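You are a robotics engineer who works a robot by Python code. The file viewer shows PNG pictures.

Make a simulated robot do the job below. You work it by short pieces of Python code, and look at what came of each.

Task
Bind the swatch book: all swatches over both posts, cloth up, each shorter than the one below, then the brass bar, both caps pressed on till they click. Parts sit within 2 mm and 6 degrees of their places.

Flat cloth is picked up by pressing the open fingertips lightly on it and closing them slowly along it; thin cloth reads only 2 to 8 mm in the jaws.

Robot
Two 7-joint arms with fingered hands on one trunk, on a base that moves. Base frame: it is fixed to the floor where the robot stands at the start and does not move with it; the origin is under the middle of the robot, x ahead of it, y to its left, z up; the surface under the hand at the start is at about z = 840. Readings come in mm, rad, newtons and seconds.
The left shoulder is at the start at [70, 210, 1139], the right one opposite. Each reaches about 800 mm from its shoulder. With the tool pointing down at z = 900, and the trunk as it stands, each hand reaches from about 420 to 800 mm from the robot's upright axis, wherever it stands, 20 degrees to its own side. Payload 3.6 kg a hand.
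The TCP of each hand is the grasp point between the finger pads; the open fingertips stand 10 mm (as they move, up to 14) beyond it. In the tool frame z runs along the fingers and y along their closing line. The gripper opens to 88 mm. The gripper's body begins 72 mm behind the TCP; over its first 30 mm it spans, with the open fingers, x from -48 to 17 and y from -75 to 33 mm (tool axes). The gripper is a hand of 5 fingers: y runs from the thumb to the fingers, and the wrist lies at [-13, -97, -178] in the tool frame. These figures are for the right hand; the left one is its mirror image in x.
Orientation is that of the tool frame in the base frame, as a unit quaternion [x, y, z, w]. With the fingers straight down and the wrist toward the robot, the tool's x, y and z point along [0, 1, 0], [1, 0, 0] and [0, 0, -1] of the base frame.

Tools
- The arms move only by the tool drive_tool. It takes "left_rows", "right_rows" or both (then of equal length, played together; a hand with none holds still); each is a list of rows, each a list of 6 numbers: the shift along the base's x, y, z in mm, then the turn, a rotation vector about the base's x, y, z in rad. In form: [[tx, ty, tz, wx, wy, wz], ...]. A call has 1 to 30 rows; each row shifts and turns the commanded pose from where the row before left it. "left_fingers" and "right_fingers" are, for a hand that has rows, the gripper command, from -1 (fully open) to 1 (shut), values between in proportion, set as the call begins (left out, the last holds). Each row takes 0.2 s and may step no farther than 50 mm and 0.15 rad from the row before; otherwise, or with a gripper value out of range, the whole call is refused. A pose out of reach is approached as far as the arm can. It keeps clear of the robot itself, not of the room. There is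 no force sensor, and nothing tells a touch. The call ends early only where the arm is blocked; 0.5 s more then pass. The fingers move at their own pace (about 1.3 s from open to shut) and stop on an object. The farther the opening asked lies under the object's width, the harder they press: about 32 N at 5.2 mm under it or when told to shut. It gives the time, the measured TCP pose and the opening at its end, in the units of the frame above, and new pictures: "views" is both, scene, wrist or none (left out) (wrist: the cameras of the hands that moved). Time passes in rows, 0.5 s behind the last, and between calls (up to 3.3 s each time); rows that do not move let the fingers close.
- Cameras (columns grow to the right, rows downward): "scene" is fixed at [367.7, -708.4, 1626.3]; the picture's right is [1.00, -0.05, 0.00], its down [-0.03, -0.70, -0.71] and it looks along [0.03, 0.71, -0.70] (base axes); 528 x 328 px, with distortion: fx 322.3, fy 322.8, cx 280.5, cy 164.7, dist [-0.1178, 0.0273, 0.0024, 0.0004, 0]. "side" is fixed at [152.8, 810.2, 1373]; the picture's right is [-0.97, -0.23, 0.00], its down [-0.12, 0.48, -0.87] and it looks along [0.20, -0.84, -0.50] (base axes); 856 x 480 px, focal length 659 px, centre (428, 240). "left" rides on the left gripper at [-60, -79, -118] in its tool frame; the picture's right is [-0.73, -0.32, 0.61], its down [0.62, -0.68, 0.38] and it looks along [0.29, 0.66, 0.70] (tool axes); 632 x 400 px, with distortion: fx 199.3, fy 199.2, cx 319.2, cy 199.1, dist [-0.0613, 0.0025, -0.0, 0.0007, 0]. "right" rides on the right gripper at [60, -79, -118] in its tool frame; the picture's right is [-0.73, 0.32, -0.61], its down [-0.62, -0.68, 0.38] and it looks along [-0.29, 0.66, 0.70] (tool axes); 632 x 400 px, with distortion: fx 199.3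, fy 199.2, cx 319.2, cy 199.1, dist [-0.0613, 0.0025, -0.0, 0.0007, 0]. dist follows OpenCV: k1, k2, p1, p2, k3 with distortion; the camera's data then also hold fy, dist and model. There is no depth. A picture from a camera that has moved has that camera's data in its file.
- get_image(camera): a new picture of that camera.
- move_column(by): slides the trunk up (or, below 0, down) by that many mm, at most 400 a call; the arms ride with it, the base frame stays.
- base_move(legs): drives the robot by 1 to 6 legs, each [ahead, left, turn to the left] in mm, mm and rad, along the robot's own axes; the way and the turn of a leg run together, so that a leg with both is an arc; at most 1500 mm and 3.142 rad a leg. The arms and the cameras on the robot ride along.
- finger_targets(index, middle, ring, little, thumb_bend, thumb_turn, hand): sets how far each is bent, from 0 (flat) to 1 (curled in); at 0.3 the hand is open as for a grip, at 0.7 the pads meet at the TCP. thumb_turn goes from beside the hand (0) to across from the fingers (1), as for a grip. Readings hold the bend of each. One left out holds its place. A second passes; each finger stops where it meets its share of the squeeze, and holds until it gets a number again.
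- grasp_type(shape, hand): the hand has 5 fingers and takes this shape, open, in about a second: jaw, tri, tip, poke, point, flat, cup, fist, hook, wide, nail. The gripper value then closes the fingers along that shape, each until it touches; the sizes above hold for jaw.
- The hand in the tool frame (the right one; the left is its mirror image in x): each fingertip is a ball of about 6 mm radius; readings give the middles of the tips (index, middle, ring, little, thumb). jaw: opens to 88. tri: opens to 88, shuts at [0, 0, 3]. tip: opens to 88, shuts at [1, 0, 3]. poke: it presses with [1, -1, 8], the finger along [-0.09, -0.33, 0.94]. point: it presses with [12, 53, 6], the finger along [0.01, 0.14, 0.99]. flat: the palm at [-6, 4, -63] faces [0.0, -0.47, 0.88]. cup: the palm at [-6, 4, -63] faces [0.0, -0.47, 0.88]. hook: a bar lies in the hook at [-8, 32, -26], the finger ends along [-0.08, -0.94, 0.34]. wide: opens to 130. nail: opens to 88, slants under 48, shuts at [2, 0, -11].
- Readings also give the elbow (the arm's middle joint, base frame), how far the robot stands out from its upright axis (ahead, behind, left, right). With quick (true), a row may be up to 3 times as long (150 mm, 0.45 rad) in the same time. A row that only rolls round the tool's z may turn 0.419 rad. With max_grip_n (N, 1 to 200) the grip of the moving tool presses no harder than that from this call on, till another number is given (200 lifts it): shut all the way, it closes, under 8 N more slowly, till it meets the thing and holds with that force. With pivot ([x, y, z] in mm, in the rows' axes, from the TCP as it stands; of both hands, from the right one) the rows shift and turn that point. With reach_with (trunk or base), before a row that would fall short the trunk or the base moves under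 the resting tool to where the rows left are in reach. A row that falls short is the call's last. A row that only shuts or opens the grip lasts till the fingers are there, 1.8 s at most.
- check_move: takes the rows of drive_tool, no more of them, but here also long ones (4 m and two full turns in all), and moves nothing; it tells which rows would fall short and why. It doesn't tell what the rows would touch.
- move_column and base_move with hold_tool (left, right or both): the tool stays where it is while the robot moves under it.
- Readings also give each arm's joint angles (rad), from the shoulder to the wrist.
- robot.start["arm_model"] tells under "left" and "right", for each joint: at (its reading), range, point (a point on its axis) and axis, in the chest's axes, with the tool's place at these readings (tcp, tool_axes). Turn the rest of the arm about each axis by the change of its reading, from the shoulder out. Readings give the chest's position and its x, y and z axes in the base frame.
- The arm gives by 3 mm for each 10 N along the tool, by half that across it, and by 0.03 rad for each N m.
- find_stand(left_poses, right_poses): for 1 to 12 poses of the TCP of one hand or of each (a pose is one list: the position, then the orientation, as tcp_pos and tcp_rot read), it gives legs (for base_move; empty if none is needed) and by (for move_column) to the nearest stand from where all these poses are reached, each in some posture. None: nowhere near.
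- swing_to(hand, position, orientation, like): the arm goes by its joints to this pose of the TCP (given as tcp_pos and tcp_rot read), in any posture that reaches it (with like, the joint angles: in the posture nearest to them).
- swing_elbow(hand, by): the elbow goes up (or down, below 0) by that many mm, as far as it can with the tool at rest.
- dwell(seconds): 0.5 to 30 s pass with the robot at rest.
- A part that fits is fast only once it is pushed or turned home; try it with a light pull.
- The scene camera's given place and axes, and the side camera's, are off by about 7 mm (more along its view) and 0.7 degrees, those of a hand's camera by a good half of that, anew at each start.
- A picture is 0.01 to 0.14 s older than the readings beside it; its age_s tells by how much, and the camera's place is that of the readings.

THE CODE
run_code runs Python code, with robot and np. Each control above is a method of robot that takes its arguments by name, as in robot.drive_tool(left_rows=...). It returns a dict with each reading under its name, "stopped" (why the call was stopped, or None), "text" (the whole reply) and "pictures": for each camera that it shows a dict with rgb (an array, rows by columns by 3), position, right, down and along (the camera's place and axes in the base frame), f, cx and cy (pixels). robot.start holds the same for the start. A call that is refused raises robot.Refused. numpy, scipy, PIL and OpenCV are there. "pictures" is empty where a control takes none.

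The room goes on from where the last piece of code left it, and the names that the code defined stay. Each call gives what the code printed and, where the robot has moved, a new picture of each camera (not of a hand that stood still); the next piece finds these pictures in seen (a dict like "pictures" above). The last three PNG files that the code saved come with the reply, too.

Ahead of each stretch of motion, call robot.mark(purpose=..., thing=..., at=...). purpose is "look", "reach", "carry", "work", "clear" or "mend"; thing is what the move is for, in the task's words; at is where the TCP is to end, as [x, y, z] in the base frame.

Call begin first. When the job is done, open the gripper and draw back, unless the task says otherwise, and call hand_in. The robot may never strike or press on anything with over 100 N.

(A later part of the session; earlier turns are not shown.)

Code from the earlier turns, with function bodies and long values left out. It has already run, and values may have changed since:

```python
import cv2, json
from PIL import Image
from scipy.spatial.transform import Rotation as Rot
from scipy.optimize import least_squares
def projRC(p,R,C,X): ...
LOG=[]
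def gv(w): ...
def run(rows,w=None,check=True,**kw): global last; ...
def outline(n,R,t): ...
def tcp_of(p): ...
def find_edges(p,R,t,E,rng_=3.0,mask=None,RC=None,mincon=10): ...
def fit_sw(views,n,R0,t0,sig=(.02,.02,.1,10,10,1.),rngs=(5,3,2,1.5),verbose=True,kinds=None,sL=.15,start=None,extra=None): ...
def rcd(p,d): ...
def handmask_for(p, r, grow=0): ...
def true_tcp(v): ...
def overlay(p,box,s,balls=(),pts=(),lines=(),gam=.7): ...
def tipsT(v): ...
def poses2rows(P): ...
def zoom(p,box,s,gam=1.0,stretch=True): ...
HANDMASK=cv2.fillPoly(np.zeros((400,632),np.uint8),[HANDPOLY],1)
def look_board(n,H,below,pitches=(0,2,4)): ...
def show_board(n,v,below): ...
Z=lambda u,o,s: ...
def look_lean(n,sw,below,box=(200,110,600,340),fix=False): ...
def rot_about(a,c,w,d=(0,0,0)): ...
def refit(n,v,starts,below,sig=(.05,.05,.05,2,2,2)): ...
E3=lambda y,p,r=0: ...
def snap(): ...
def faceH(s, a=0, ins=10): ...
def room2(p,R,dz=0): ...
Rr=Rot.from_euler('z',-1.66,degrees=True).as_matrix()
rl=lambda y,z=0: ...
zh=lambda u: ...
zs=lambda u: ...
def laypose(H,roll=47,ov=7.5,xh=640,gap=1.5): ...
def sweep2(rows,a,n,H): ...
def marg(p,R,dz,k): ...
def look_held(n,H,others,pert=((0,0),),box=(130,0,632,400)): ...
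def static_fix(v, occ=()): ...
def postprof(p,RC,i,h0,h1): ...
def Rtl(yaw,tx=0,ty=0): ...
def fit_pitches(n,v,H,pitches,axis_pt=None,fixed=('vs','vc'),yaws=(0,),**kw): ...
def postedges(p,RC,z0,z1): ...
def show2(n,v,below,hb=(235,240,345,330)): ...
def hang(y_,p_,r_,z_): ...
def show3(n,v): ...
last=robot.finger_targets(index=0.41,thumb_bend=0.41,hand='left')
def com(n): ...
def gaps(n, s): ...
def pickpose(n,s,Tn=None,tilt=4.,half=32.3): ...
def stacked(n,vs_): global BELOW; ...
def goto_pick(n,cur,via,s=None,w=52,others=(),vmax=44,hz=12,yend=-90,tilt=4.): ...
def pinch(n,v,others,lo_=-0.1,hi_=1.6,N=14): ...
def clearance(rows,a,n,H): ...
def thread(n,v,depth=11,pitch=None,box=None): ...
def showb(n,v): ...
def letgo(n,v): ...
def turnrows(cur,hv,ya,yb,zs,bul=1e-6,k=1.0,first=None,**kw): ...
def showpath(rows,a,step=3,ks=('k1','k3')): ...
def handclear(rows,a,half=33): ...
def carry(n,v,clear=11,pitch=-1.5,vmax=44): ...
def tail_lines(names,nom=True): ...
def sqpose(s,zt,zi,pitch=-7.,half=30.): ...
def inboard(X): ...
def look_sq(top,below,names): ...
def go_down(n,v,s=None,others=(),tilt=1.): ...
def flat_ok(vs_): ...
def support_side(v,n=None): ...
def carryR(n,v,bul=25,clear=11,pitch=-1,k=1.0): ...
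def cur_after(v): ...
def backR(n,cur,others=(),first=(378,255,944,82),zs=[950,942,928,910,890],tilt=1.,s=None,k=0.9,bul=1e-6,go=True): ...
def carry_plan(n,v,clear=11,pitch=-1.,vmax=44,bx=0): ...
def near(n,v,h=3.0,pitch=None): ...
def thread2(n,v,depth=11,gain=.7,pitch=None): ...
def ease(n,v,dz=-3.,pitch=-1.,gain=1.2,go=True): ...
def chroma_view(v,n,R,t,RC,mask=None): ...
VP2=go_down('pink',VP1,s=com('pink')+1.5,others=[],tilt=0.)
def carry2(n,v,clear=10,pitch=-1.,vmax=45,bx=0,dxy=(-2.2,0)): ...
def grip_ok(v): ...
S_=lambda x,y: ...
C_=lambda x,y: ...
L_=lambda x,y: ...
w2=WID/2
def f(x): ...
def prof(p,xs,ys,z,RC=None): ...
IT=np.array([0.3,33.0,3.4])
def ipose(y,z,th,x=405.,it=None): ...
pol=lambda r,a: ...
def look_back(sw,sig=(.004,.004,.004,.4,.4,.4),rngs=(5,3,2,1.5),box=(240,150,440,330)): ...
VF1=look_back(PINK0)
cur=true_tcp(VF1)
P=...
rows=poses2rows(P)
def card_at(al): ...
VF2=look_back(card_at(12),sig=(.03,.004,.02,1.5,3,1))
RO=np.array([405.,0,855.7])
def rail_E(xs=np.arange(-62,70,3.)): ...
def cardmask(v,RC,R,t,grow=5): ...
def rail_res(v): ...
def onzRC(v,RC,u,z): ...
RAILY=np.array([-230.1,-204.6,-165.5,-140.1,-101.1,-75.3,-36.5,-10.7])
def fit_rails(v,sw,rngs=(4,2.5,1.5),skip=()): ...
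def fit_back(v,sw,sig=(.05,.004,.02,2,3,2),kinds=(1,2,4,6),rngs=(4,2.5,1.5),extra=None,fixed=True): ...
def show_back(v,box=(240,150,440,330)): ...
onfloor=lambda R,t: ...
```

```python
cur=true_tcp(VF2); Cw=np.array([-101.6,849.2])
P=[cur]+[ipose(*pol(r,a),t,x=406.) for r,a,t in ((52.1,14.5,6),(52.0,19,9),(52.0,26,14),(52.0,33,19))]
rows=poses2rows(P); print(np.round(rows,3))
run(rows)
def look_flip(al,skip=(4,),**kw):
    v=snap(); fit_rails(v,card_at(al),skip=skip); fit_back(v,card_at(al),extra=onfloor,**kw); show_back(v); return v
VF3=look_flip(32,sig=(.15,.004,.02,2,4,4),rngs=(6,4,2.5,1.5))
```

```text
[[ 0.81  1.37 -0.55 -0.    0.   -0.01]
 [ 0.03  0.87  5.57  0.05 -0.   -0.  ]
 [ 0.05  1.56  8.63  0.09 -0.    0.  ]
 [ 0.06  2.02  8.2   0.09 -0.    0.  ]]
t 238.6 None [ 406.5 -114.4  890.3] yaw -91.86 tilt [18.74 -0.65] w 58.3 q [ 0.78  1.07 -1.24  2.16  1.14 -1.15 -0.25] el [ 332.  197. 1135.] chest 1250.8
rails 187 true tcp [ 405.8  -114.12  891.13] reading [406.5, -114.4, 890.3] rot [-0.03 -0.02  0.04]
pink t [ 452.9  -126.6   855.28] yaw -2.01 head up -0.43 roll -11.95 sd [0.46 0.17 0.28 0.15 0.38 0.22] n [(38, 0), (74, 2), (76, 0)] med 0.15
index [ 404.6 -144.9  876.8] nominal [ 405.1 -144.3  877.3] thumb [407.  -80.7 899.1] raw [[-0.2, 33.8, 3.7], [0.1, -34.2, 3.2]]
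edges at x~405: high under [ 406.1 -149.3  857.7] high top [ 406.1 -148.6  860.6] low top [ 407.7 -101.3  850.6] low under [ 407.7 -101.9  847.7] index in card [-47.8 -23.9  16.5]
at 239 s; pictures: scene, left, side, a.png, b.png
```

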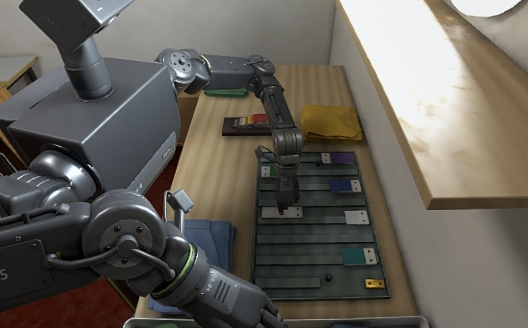

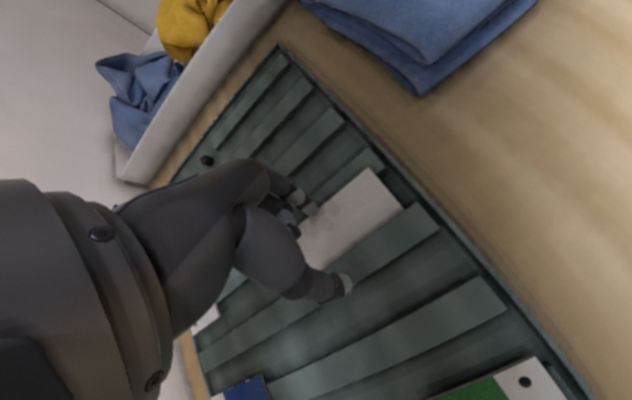

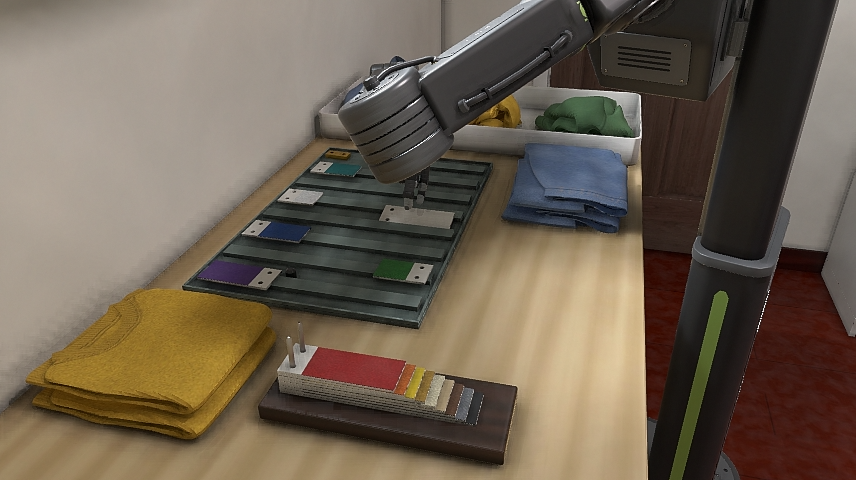

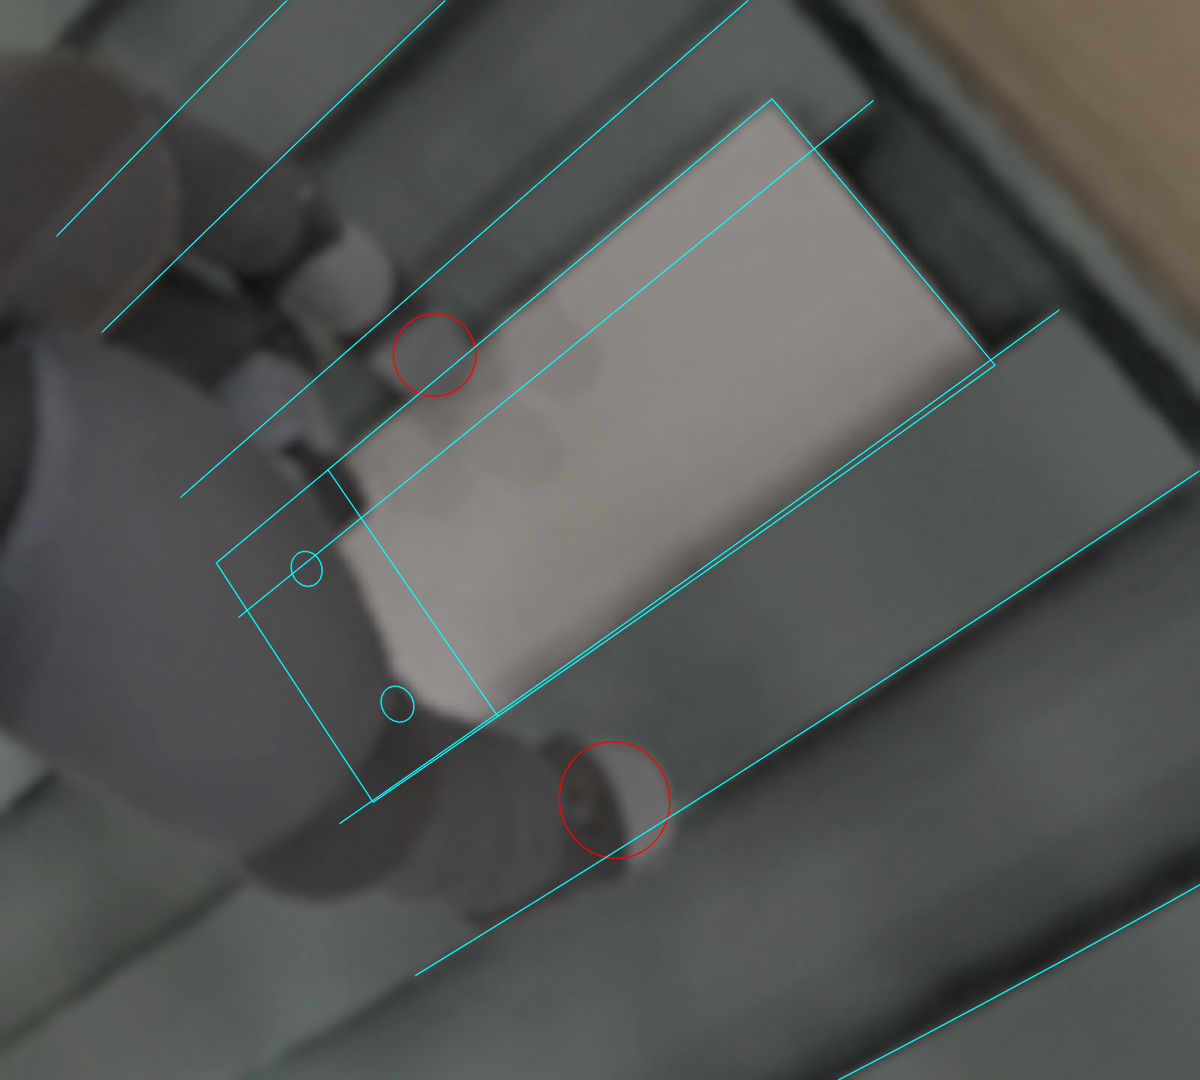

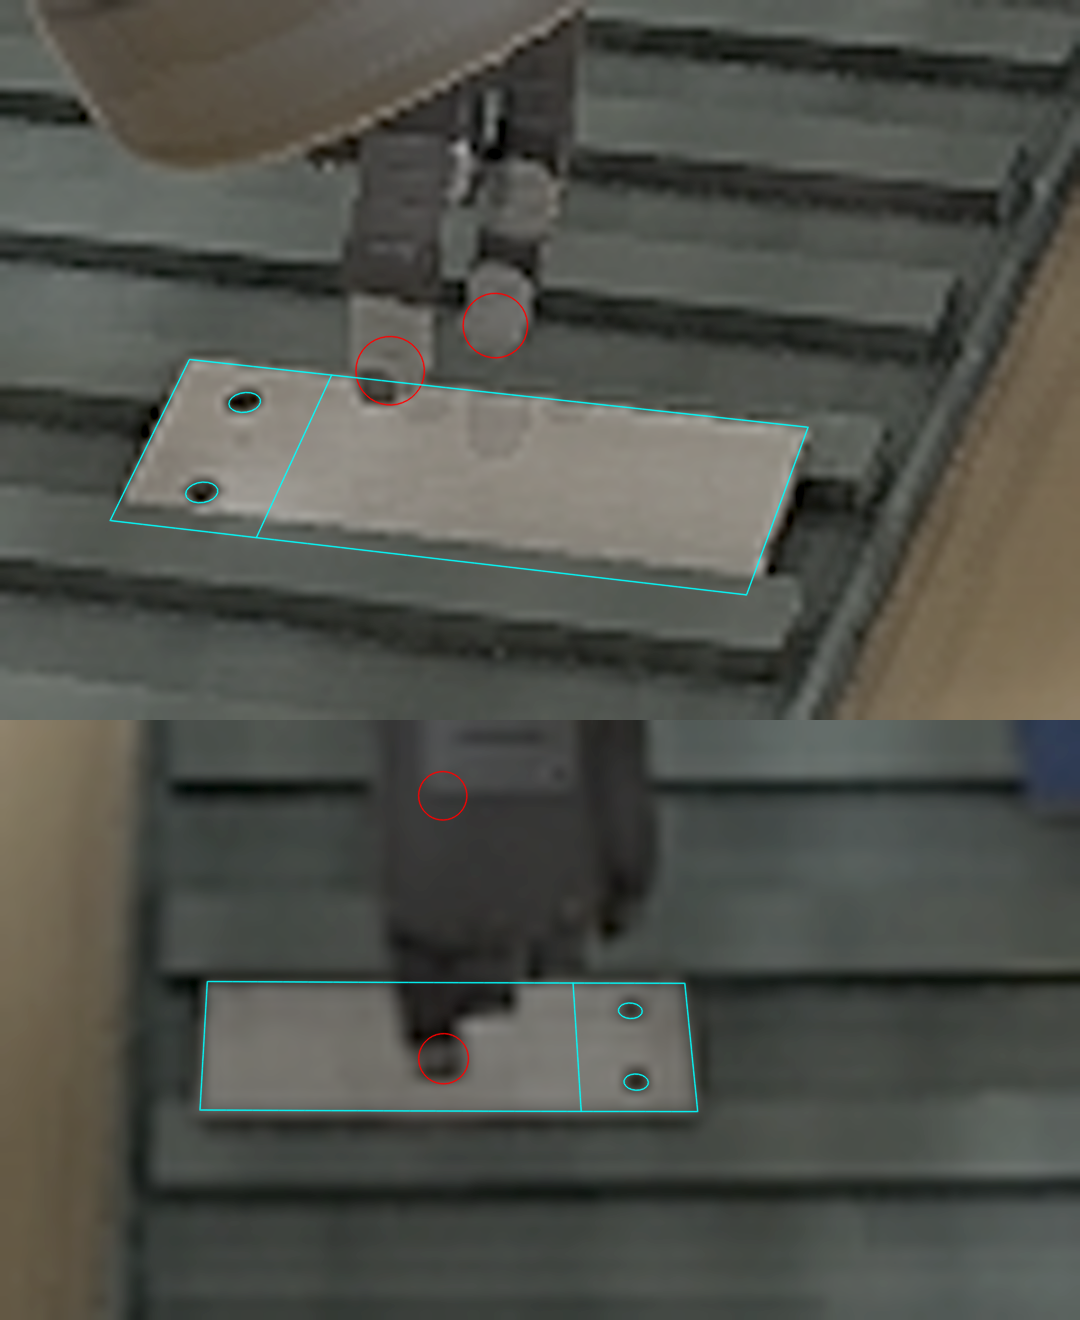

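```python
Image.fromarray(np.hstack([zoom(v_,(265,160,335,235),9,.7) for v_ in (VF1,VF2,VF3)])).save('a.png')
for r in LOG[-4:]: print(r['t'],r['left_bend'],r['left_gripper_width'],r['left_fingertips'])
print(last['text'])
r=robot.get_image(camera='left'); print(r['text'])
```

```text
232.2 [0.52, 0.93, 0.95, 0.96, 0.52, 1.0] 39.4 [[-0.5, 26.6, 2.6], [6.0, -3.0, -39.1], [21.0, -5.7, -46.3], [29.9, -6.3, -51.8], [0.4, -26.5, 3.0]]
235.5 [0.45, 0.93, 0.95, 0.96, 0.45, 0.99] 53.9 [[-0.4, 33.1, 2.9], [6.0, -3.0, -39.1], [21.0, -5.7, -46.3], [29.9, -6.3, -51.8], [0.1, -34.2, 3.2]]
237.1 [0.45, 0.93, 0.95, 0.96, 0.45, 0.99] 53.9 [[-0.5, 33.7, 3.6], [6.0, -3.0, -39.1], [21.0, -5.7, -46.3], [29.9, -6.3, -51.8], [0.1, -34.2, 3.2]]
238.6 [0.44, 0.93, 0.95, 0.96, 0.44, 1.0] 58.3 [[-0.2, 33.8, 3.7], [6.0, -3.0, -39.1], [21.0, -5.7, -46.3], [29.9, -6.3, -51.8], [0.1, -34.2, 3.2]]
t: 238.6
left_tcp_pos: [406.5, -114.4, 890.3]
left_tcp_rot: [0.987, -0.016, 0.003, -0.163]
left_gripper_width: 58.3
left_shape: tip
left_bend: [0.44, 0.93, 0.95, 0.96, 0.44, 1.0]
left_fingertips: [[-0.2, 33.8, 3.7], [6.0, -3.0, -39.1], [21.0, -5.7, -46.3], [29.9, -6.3, -51.8], [0.1, -34.2, 3.2]]
left_joint angles: [0.782, 1.068, -1.236, 2.161, 1.141, -1.154, -0.253]
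left_elbow: [332.2, 197.3, 1135.3]
right_tcp_pos: [334.2, -564.7, 1208.8]
right_tcp_rot: [0.81, 0.587, 0.0, 0.0]
right_gripper_width: 87.7
right_shape: jaw
right_bend: [0.3, 0.3, 0.3, 0.3, 0.3, 0.97]
right_fingertips: [[4.8, 49.4, 2.4], [-9.0, 49.8, 3.3], [-23.1, 50.1, -0.1], [-36.6, 48.0, -16.5], [-0.5, -49.7, 0.7]]
right_joint angles: [-0.084, 2.155, 0.368, 2.281, 1.634, -0.963, 1.007]
right_elbow: [-33.4, -657.8, 1428.0]
left joints allow a turn about the tool's z of: [2.094, -0.873]
trunk travel left (down, up): [-785.0, 155.0]
robot x, y, heading: [5.2, -185.0, -0.317]
stands out: [496.0, 267.0, 535.0, 539.0]
chest position: [5.0, -184.7, 1250.8]
chest axes: [[0.9507, -0.31, -0.0017], [0.31, 0.9507, -0.0001], [0.0016, -0.0005, 1.0]]
taken
at 239 s; pictures: a.png
```

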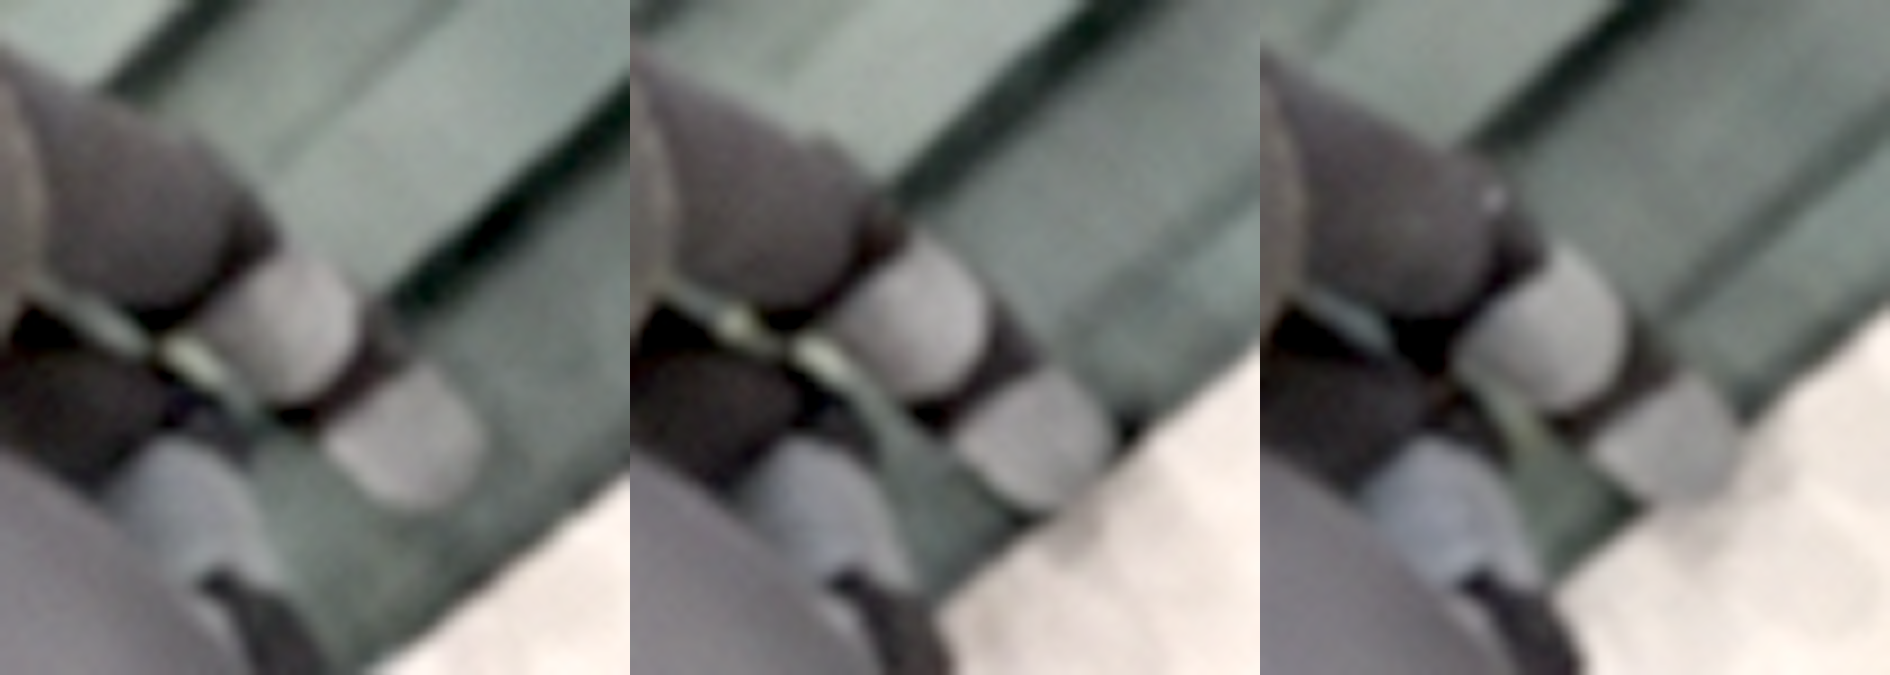

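```python
IT=np.array([-0.1,33.6,3.5])
cur=true_tcp(VF3)
P=[cur,ipose(-151,874.5,14,x=406.),ipose(-157,869,9,x=406.),ipose(-157.5,864.5,6,x=406.),ipose(-156.5,862,6,x=406.),ipose(-156,861.4,6,x=406.)]
rows=poses2rows(P); print(np.round(rows,3))
run(rows,max_grip_n=14)
VF4=look_flip(12)
```

```text
[[-0.29 -5.14 -5.11 -0.08  0.    0.  ]
 [-0.15 -5.12 -8.31 -0.09  0.   -0.  ]
 [-0.   -0.09 -6.22 -0.05  0.    0.  ]
 [ 0.03  1.   -2.5   0.    0.    0.  ]
 [ 0.01  0.5  -0.6   0.    0.    0.  ]]
t 240.2 None [ 405.9 -122.9  868. ] yaw -91.61 tilt [5.96 0.26] w 55.2 q [ 0.66  1.14 -1.22  2.1   1.24 -0.84 -0.43] el [ 318.  217. 1135.] chest 1250.8
rails 157 true tcp [ 405.19 -123.38  868.26] reading [405.9, -122.9, 868.0] rot [0.03 0.01 0.06]
pink t [ 453.   -126.95  855.3 ] yaw -1.77 head up -0.07 roll -11.50 sd [0.46 0.18 0.26 0.14 0.4  0.22] n [(36, 0), (69, 2), (67, 0)] med 0.23
index [ 404.4 -156.9  861.8] nominal [ 404.1 -156.4  861.2] thumb [406.2 -89.1 868.7] raw [[0.2, 34.0, 2.8], [0.1, -34.2, 3.2]]
edges at x~405: high under [ 406.3 -149.8  857.2] high top [ 406.3 -149.2  860.2] low top [ 407.7 -101.8  850.5] low under [ 407.7 -102.4  847.6] index in card [-47.6 -32.1   0.1]
at 240 s; pictures: scene, left, side, a.png, b.png
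```

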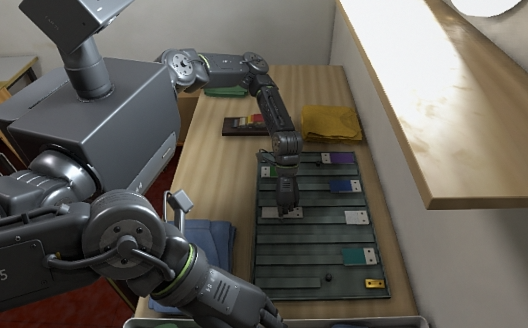

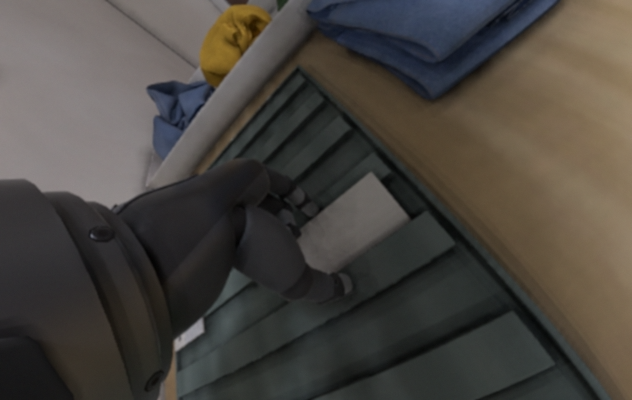

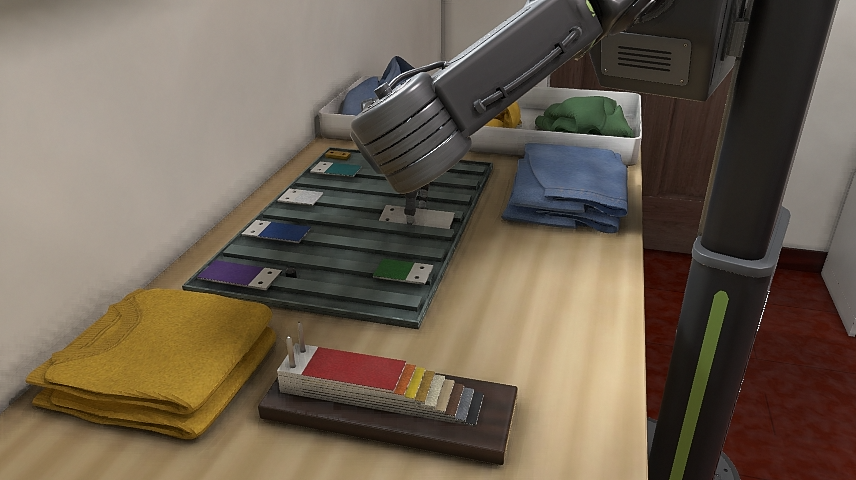

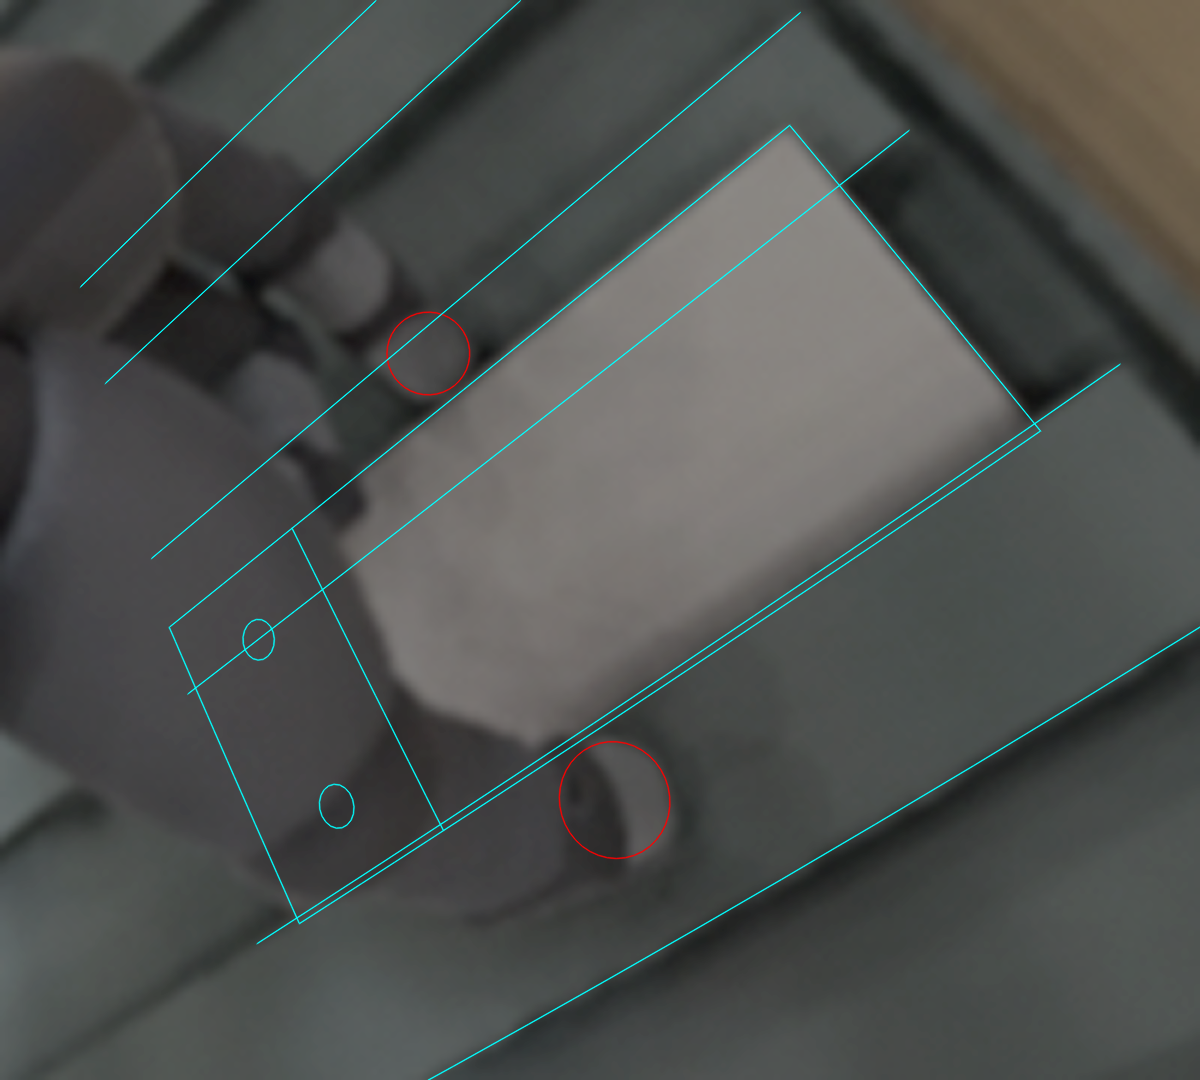

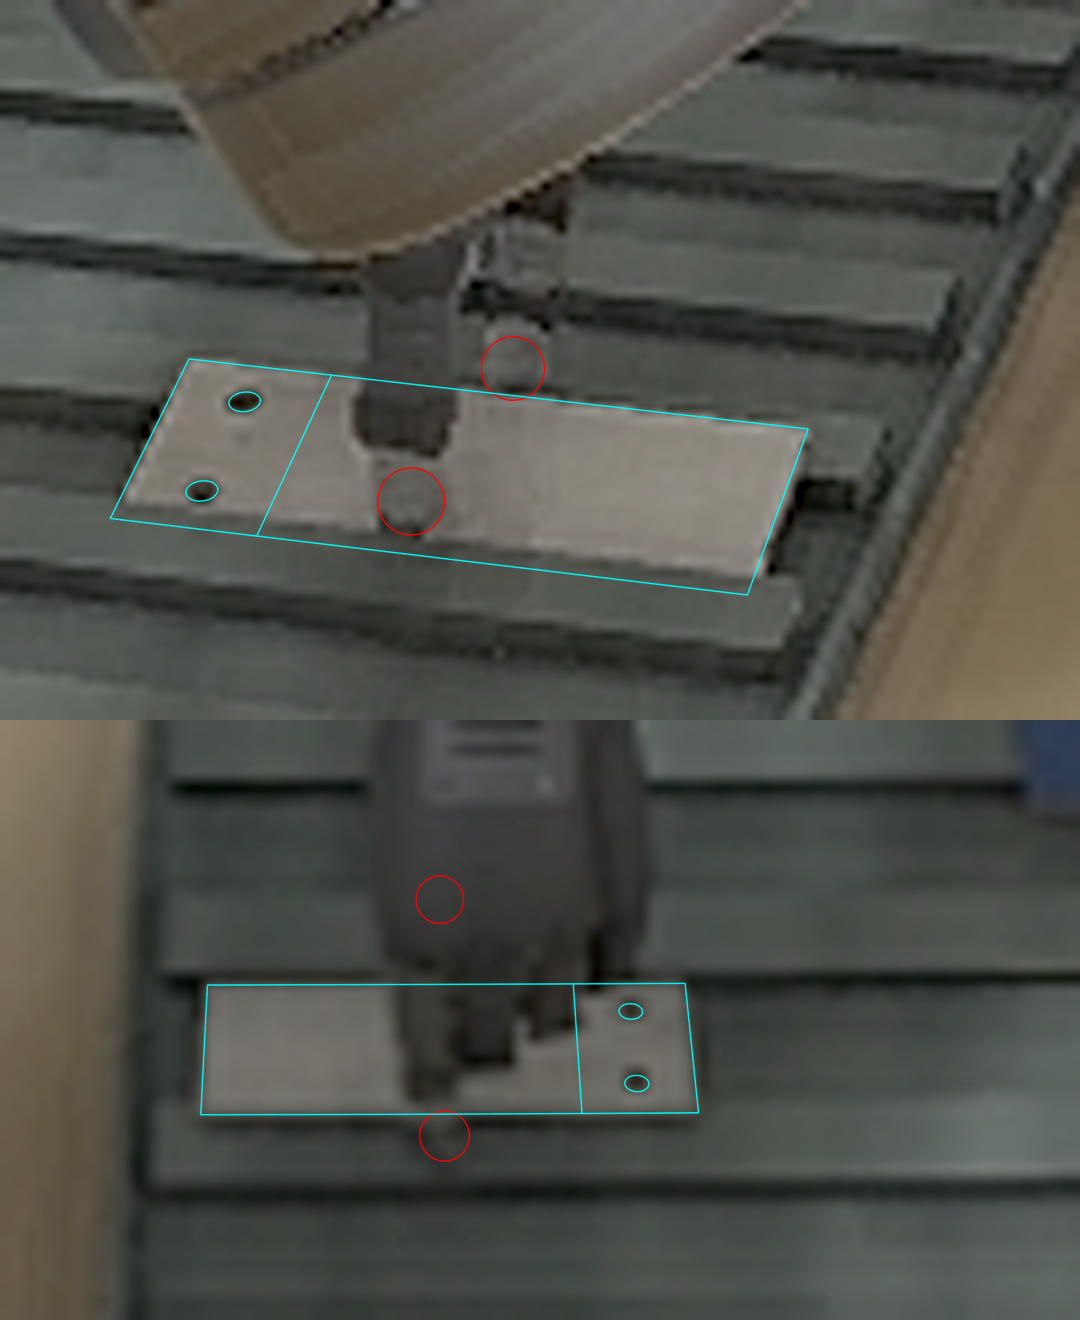

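```python
cur=true_tcp(VF4); Cw=np.array([-101.9,849.1]); R_=cur[1]
def tpath(v,pts,x=406.):
    p,R=true_tcp(v); I=p+R@IT; Q=[I]+[np.array([x+0.03*(y+100),y,z]) for y,z in pts]
    return [[float(c) for c in np.r_[b-a,0,0,0]] for a,b in zip(Q[:-1],Q[1:])]
rows=tpath(VF4,[(-153.5,860.9),(-151.2,860.9),pol(50.7,16),pol(50.7,20),pol(50.7,24)]); print(np.round(rows,2))
run(rows)
VF5=look_flip(24,sig=(.15,.004,.02,2,4,4),rngs=(6,4,2.5,1.5))
```

```text
[[ 0.26  2.9  -0.27  0.    0.    0.  ]
 [ 0.07  2.3   0.    0.    0.    0.  ]
 [ 0.02  0.56  2.17  0.    0.    0.  ]
 [ 0.03  1.09  3.37  0.    0.    0.  ]
 [ 0.04  1.33  3.28  0.    0.    0.  ]]
t 241.5 None [ 405.3 -115.7  877. ] yaw -91.61 tilt [5.96 0.26] w 56.3 q [ 0.67  1.17 -1.2   2.12  1.26 -0.84 -0.44] el [ 313.  224. 1143.] chest 1250.8
rails 152 true tcp [ 404.59 -116.6   877.42] reading [405.3, -115.7, 877.0] rot [-0.    0.    0.08]
pink t [ 452.77 -125.41  859.73] yaw -1.70 head up 0.01 roll -22.55 sd [0.54 0.18 0.25 0.14 0.35 0.21] n [(36, 0), (69, 1), (75, 1)] med 0.13
index [ 403.8 -150.1  871. ] nominal [ 403.5 -149.6  870.3] thumb [405.7 -82.3 877.9] raw [[0.2, 34.0, 2.8], [0.1, -34.2, 3.2]]
edges at x~405: high under [ 406.1 -147.5  866.2] high top [ 406.1 -146.4  869. ] low top [ 407.5 -101.7  850.4] low under [ 407.4 -102.9  847.7] index in card [-48.2 -28.4   0.4]
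at 242 s; pictures: scene, left, side, a.png, b.png
```

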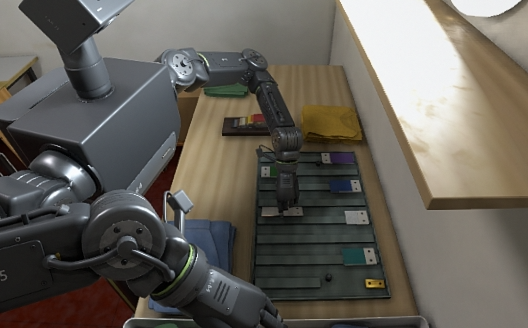

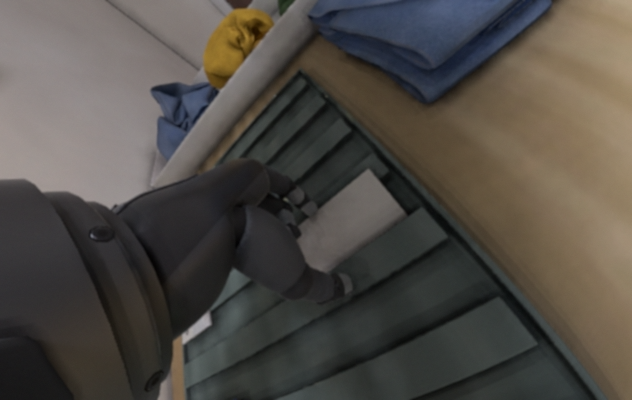

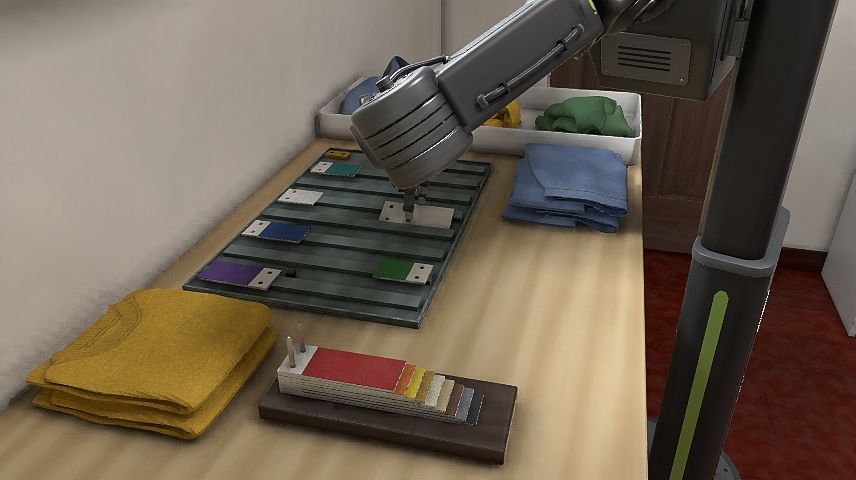

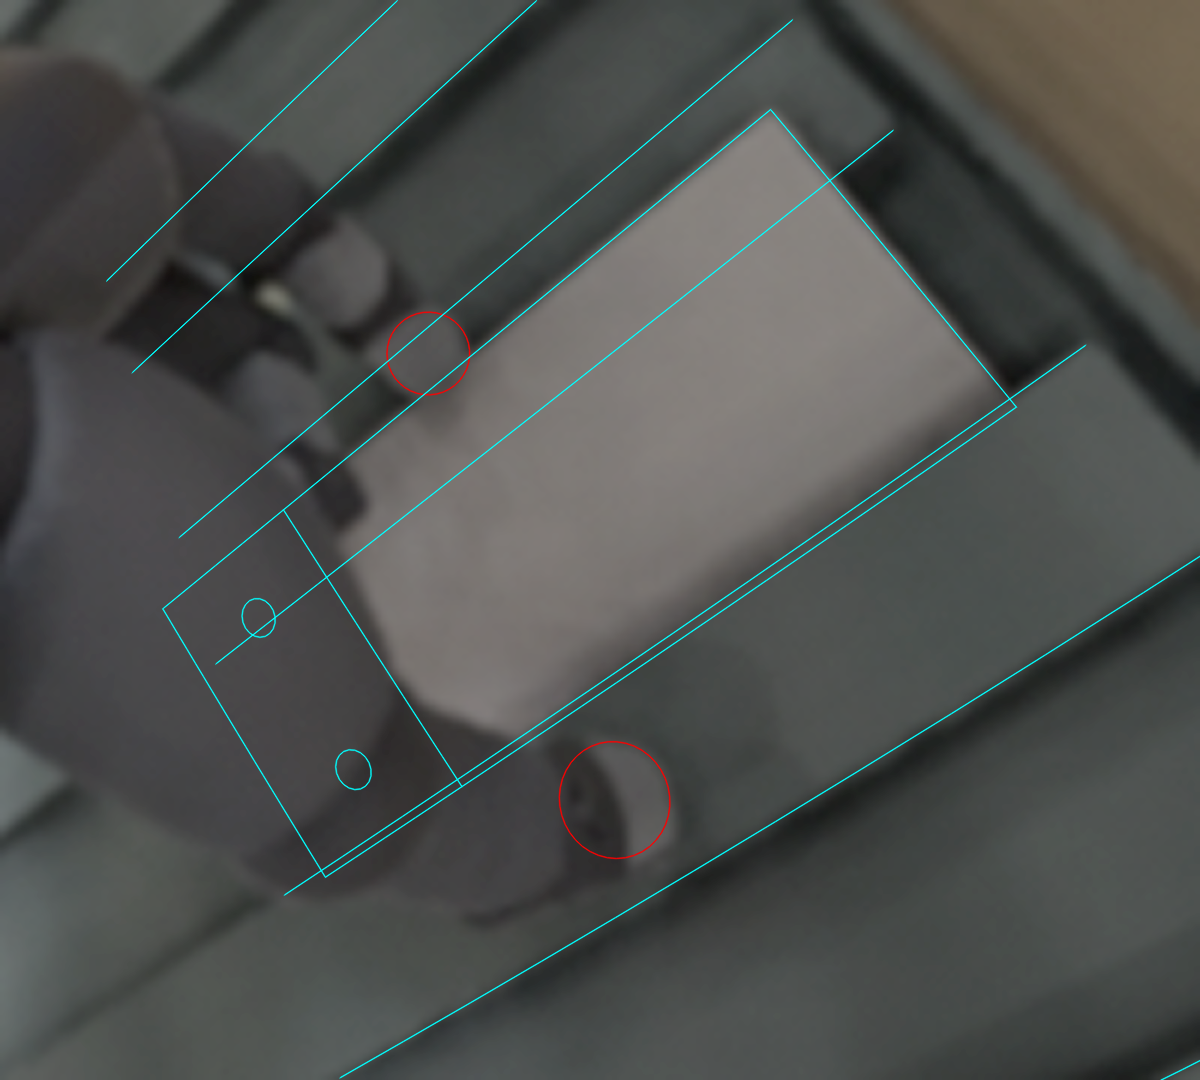

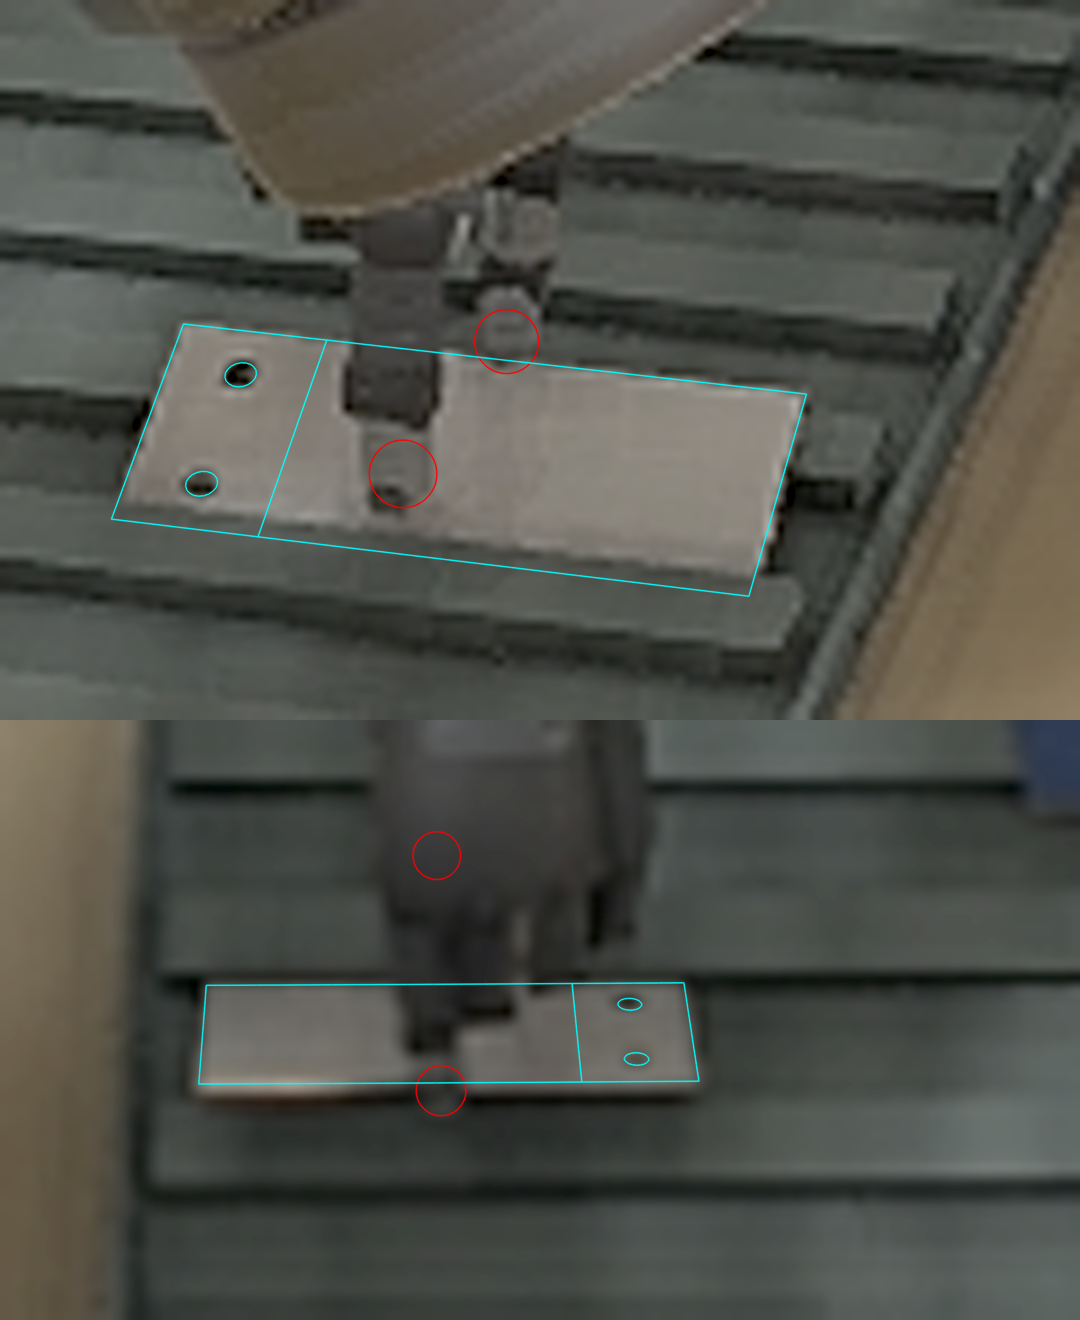

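```python
def arc_rows(pts):
    Q=[np.array([0.03*y,y,z]) for y,z in pts]; return [[float(c) for c in np.r_[b-a,0,0,0]] for a,b in zip(Q[:-1],Q[1:])]
rows=arc_rows([pol(50.7,a) for a in (24,29,35,41,46,50)]); print(np.round(rows,2))
run(rows)
VF6=look_flip(49,sig=(.15,.004,.02,2,4,4),rngs=(6,4,2.5,1.5))
```

```text
[[0.06 1.97 3.96 0.   0.   0.  ]
 [0.08 2.81 4.5  0.   0.   0.  ]
 [0.1  3.27 4.18 0.   0.   0.  ]
 [0.09 3.04 3.21 0.   0.   0.  ]
 [0.08 2.63 2.37 0.   0.   0.  ]]
t 243.0 None [ 406.  -102.8  896.3] yaw -91.61 tilt [5.85 0.26] w 54.4 q [ 0.68  1.23 -1.18  2.16  1.33 -0.85 -0.47] el [ 308.  234. 1158.] chest 1250.8
rails 167 true tcp [ 405.3  -102.95  896.1 ] reading [406.0, -102.8, 896.3] rot [ 0.03 -0.02  0.04]
pink t [ 453.13 -118.98  867.99] yaw -1.99 head up 0.08 roll -51.72 sd [0.82 0.17 0.29 0.16 0.39 0.21] n [(36, 0), (69, 2), (75, 0)] med 0.27
index [ 404.7 -134.   889.5] nominal [ 404.2 -136.   889.1] thumb [406.4 -68.6 896.5] raw [[0.3, 31.6, 3.3], [0.1, -34.2, 3.2]]
edges at x~405: high under [ 406.5 -134.7  885.1] high top [ 406.6 -132.4  886.9] low top [ 407.7 -102.4  848.9] low under [ 407.6 -104.8  847.1] index in card [-47.9 -27.3   0.3]
at 243 s; pictures: scene, left, side, a.png, b.png
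```

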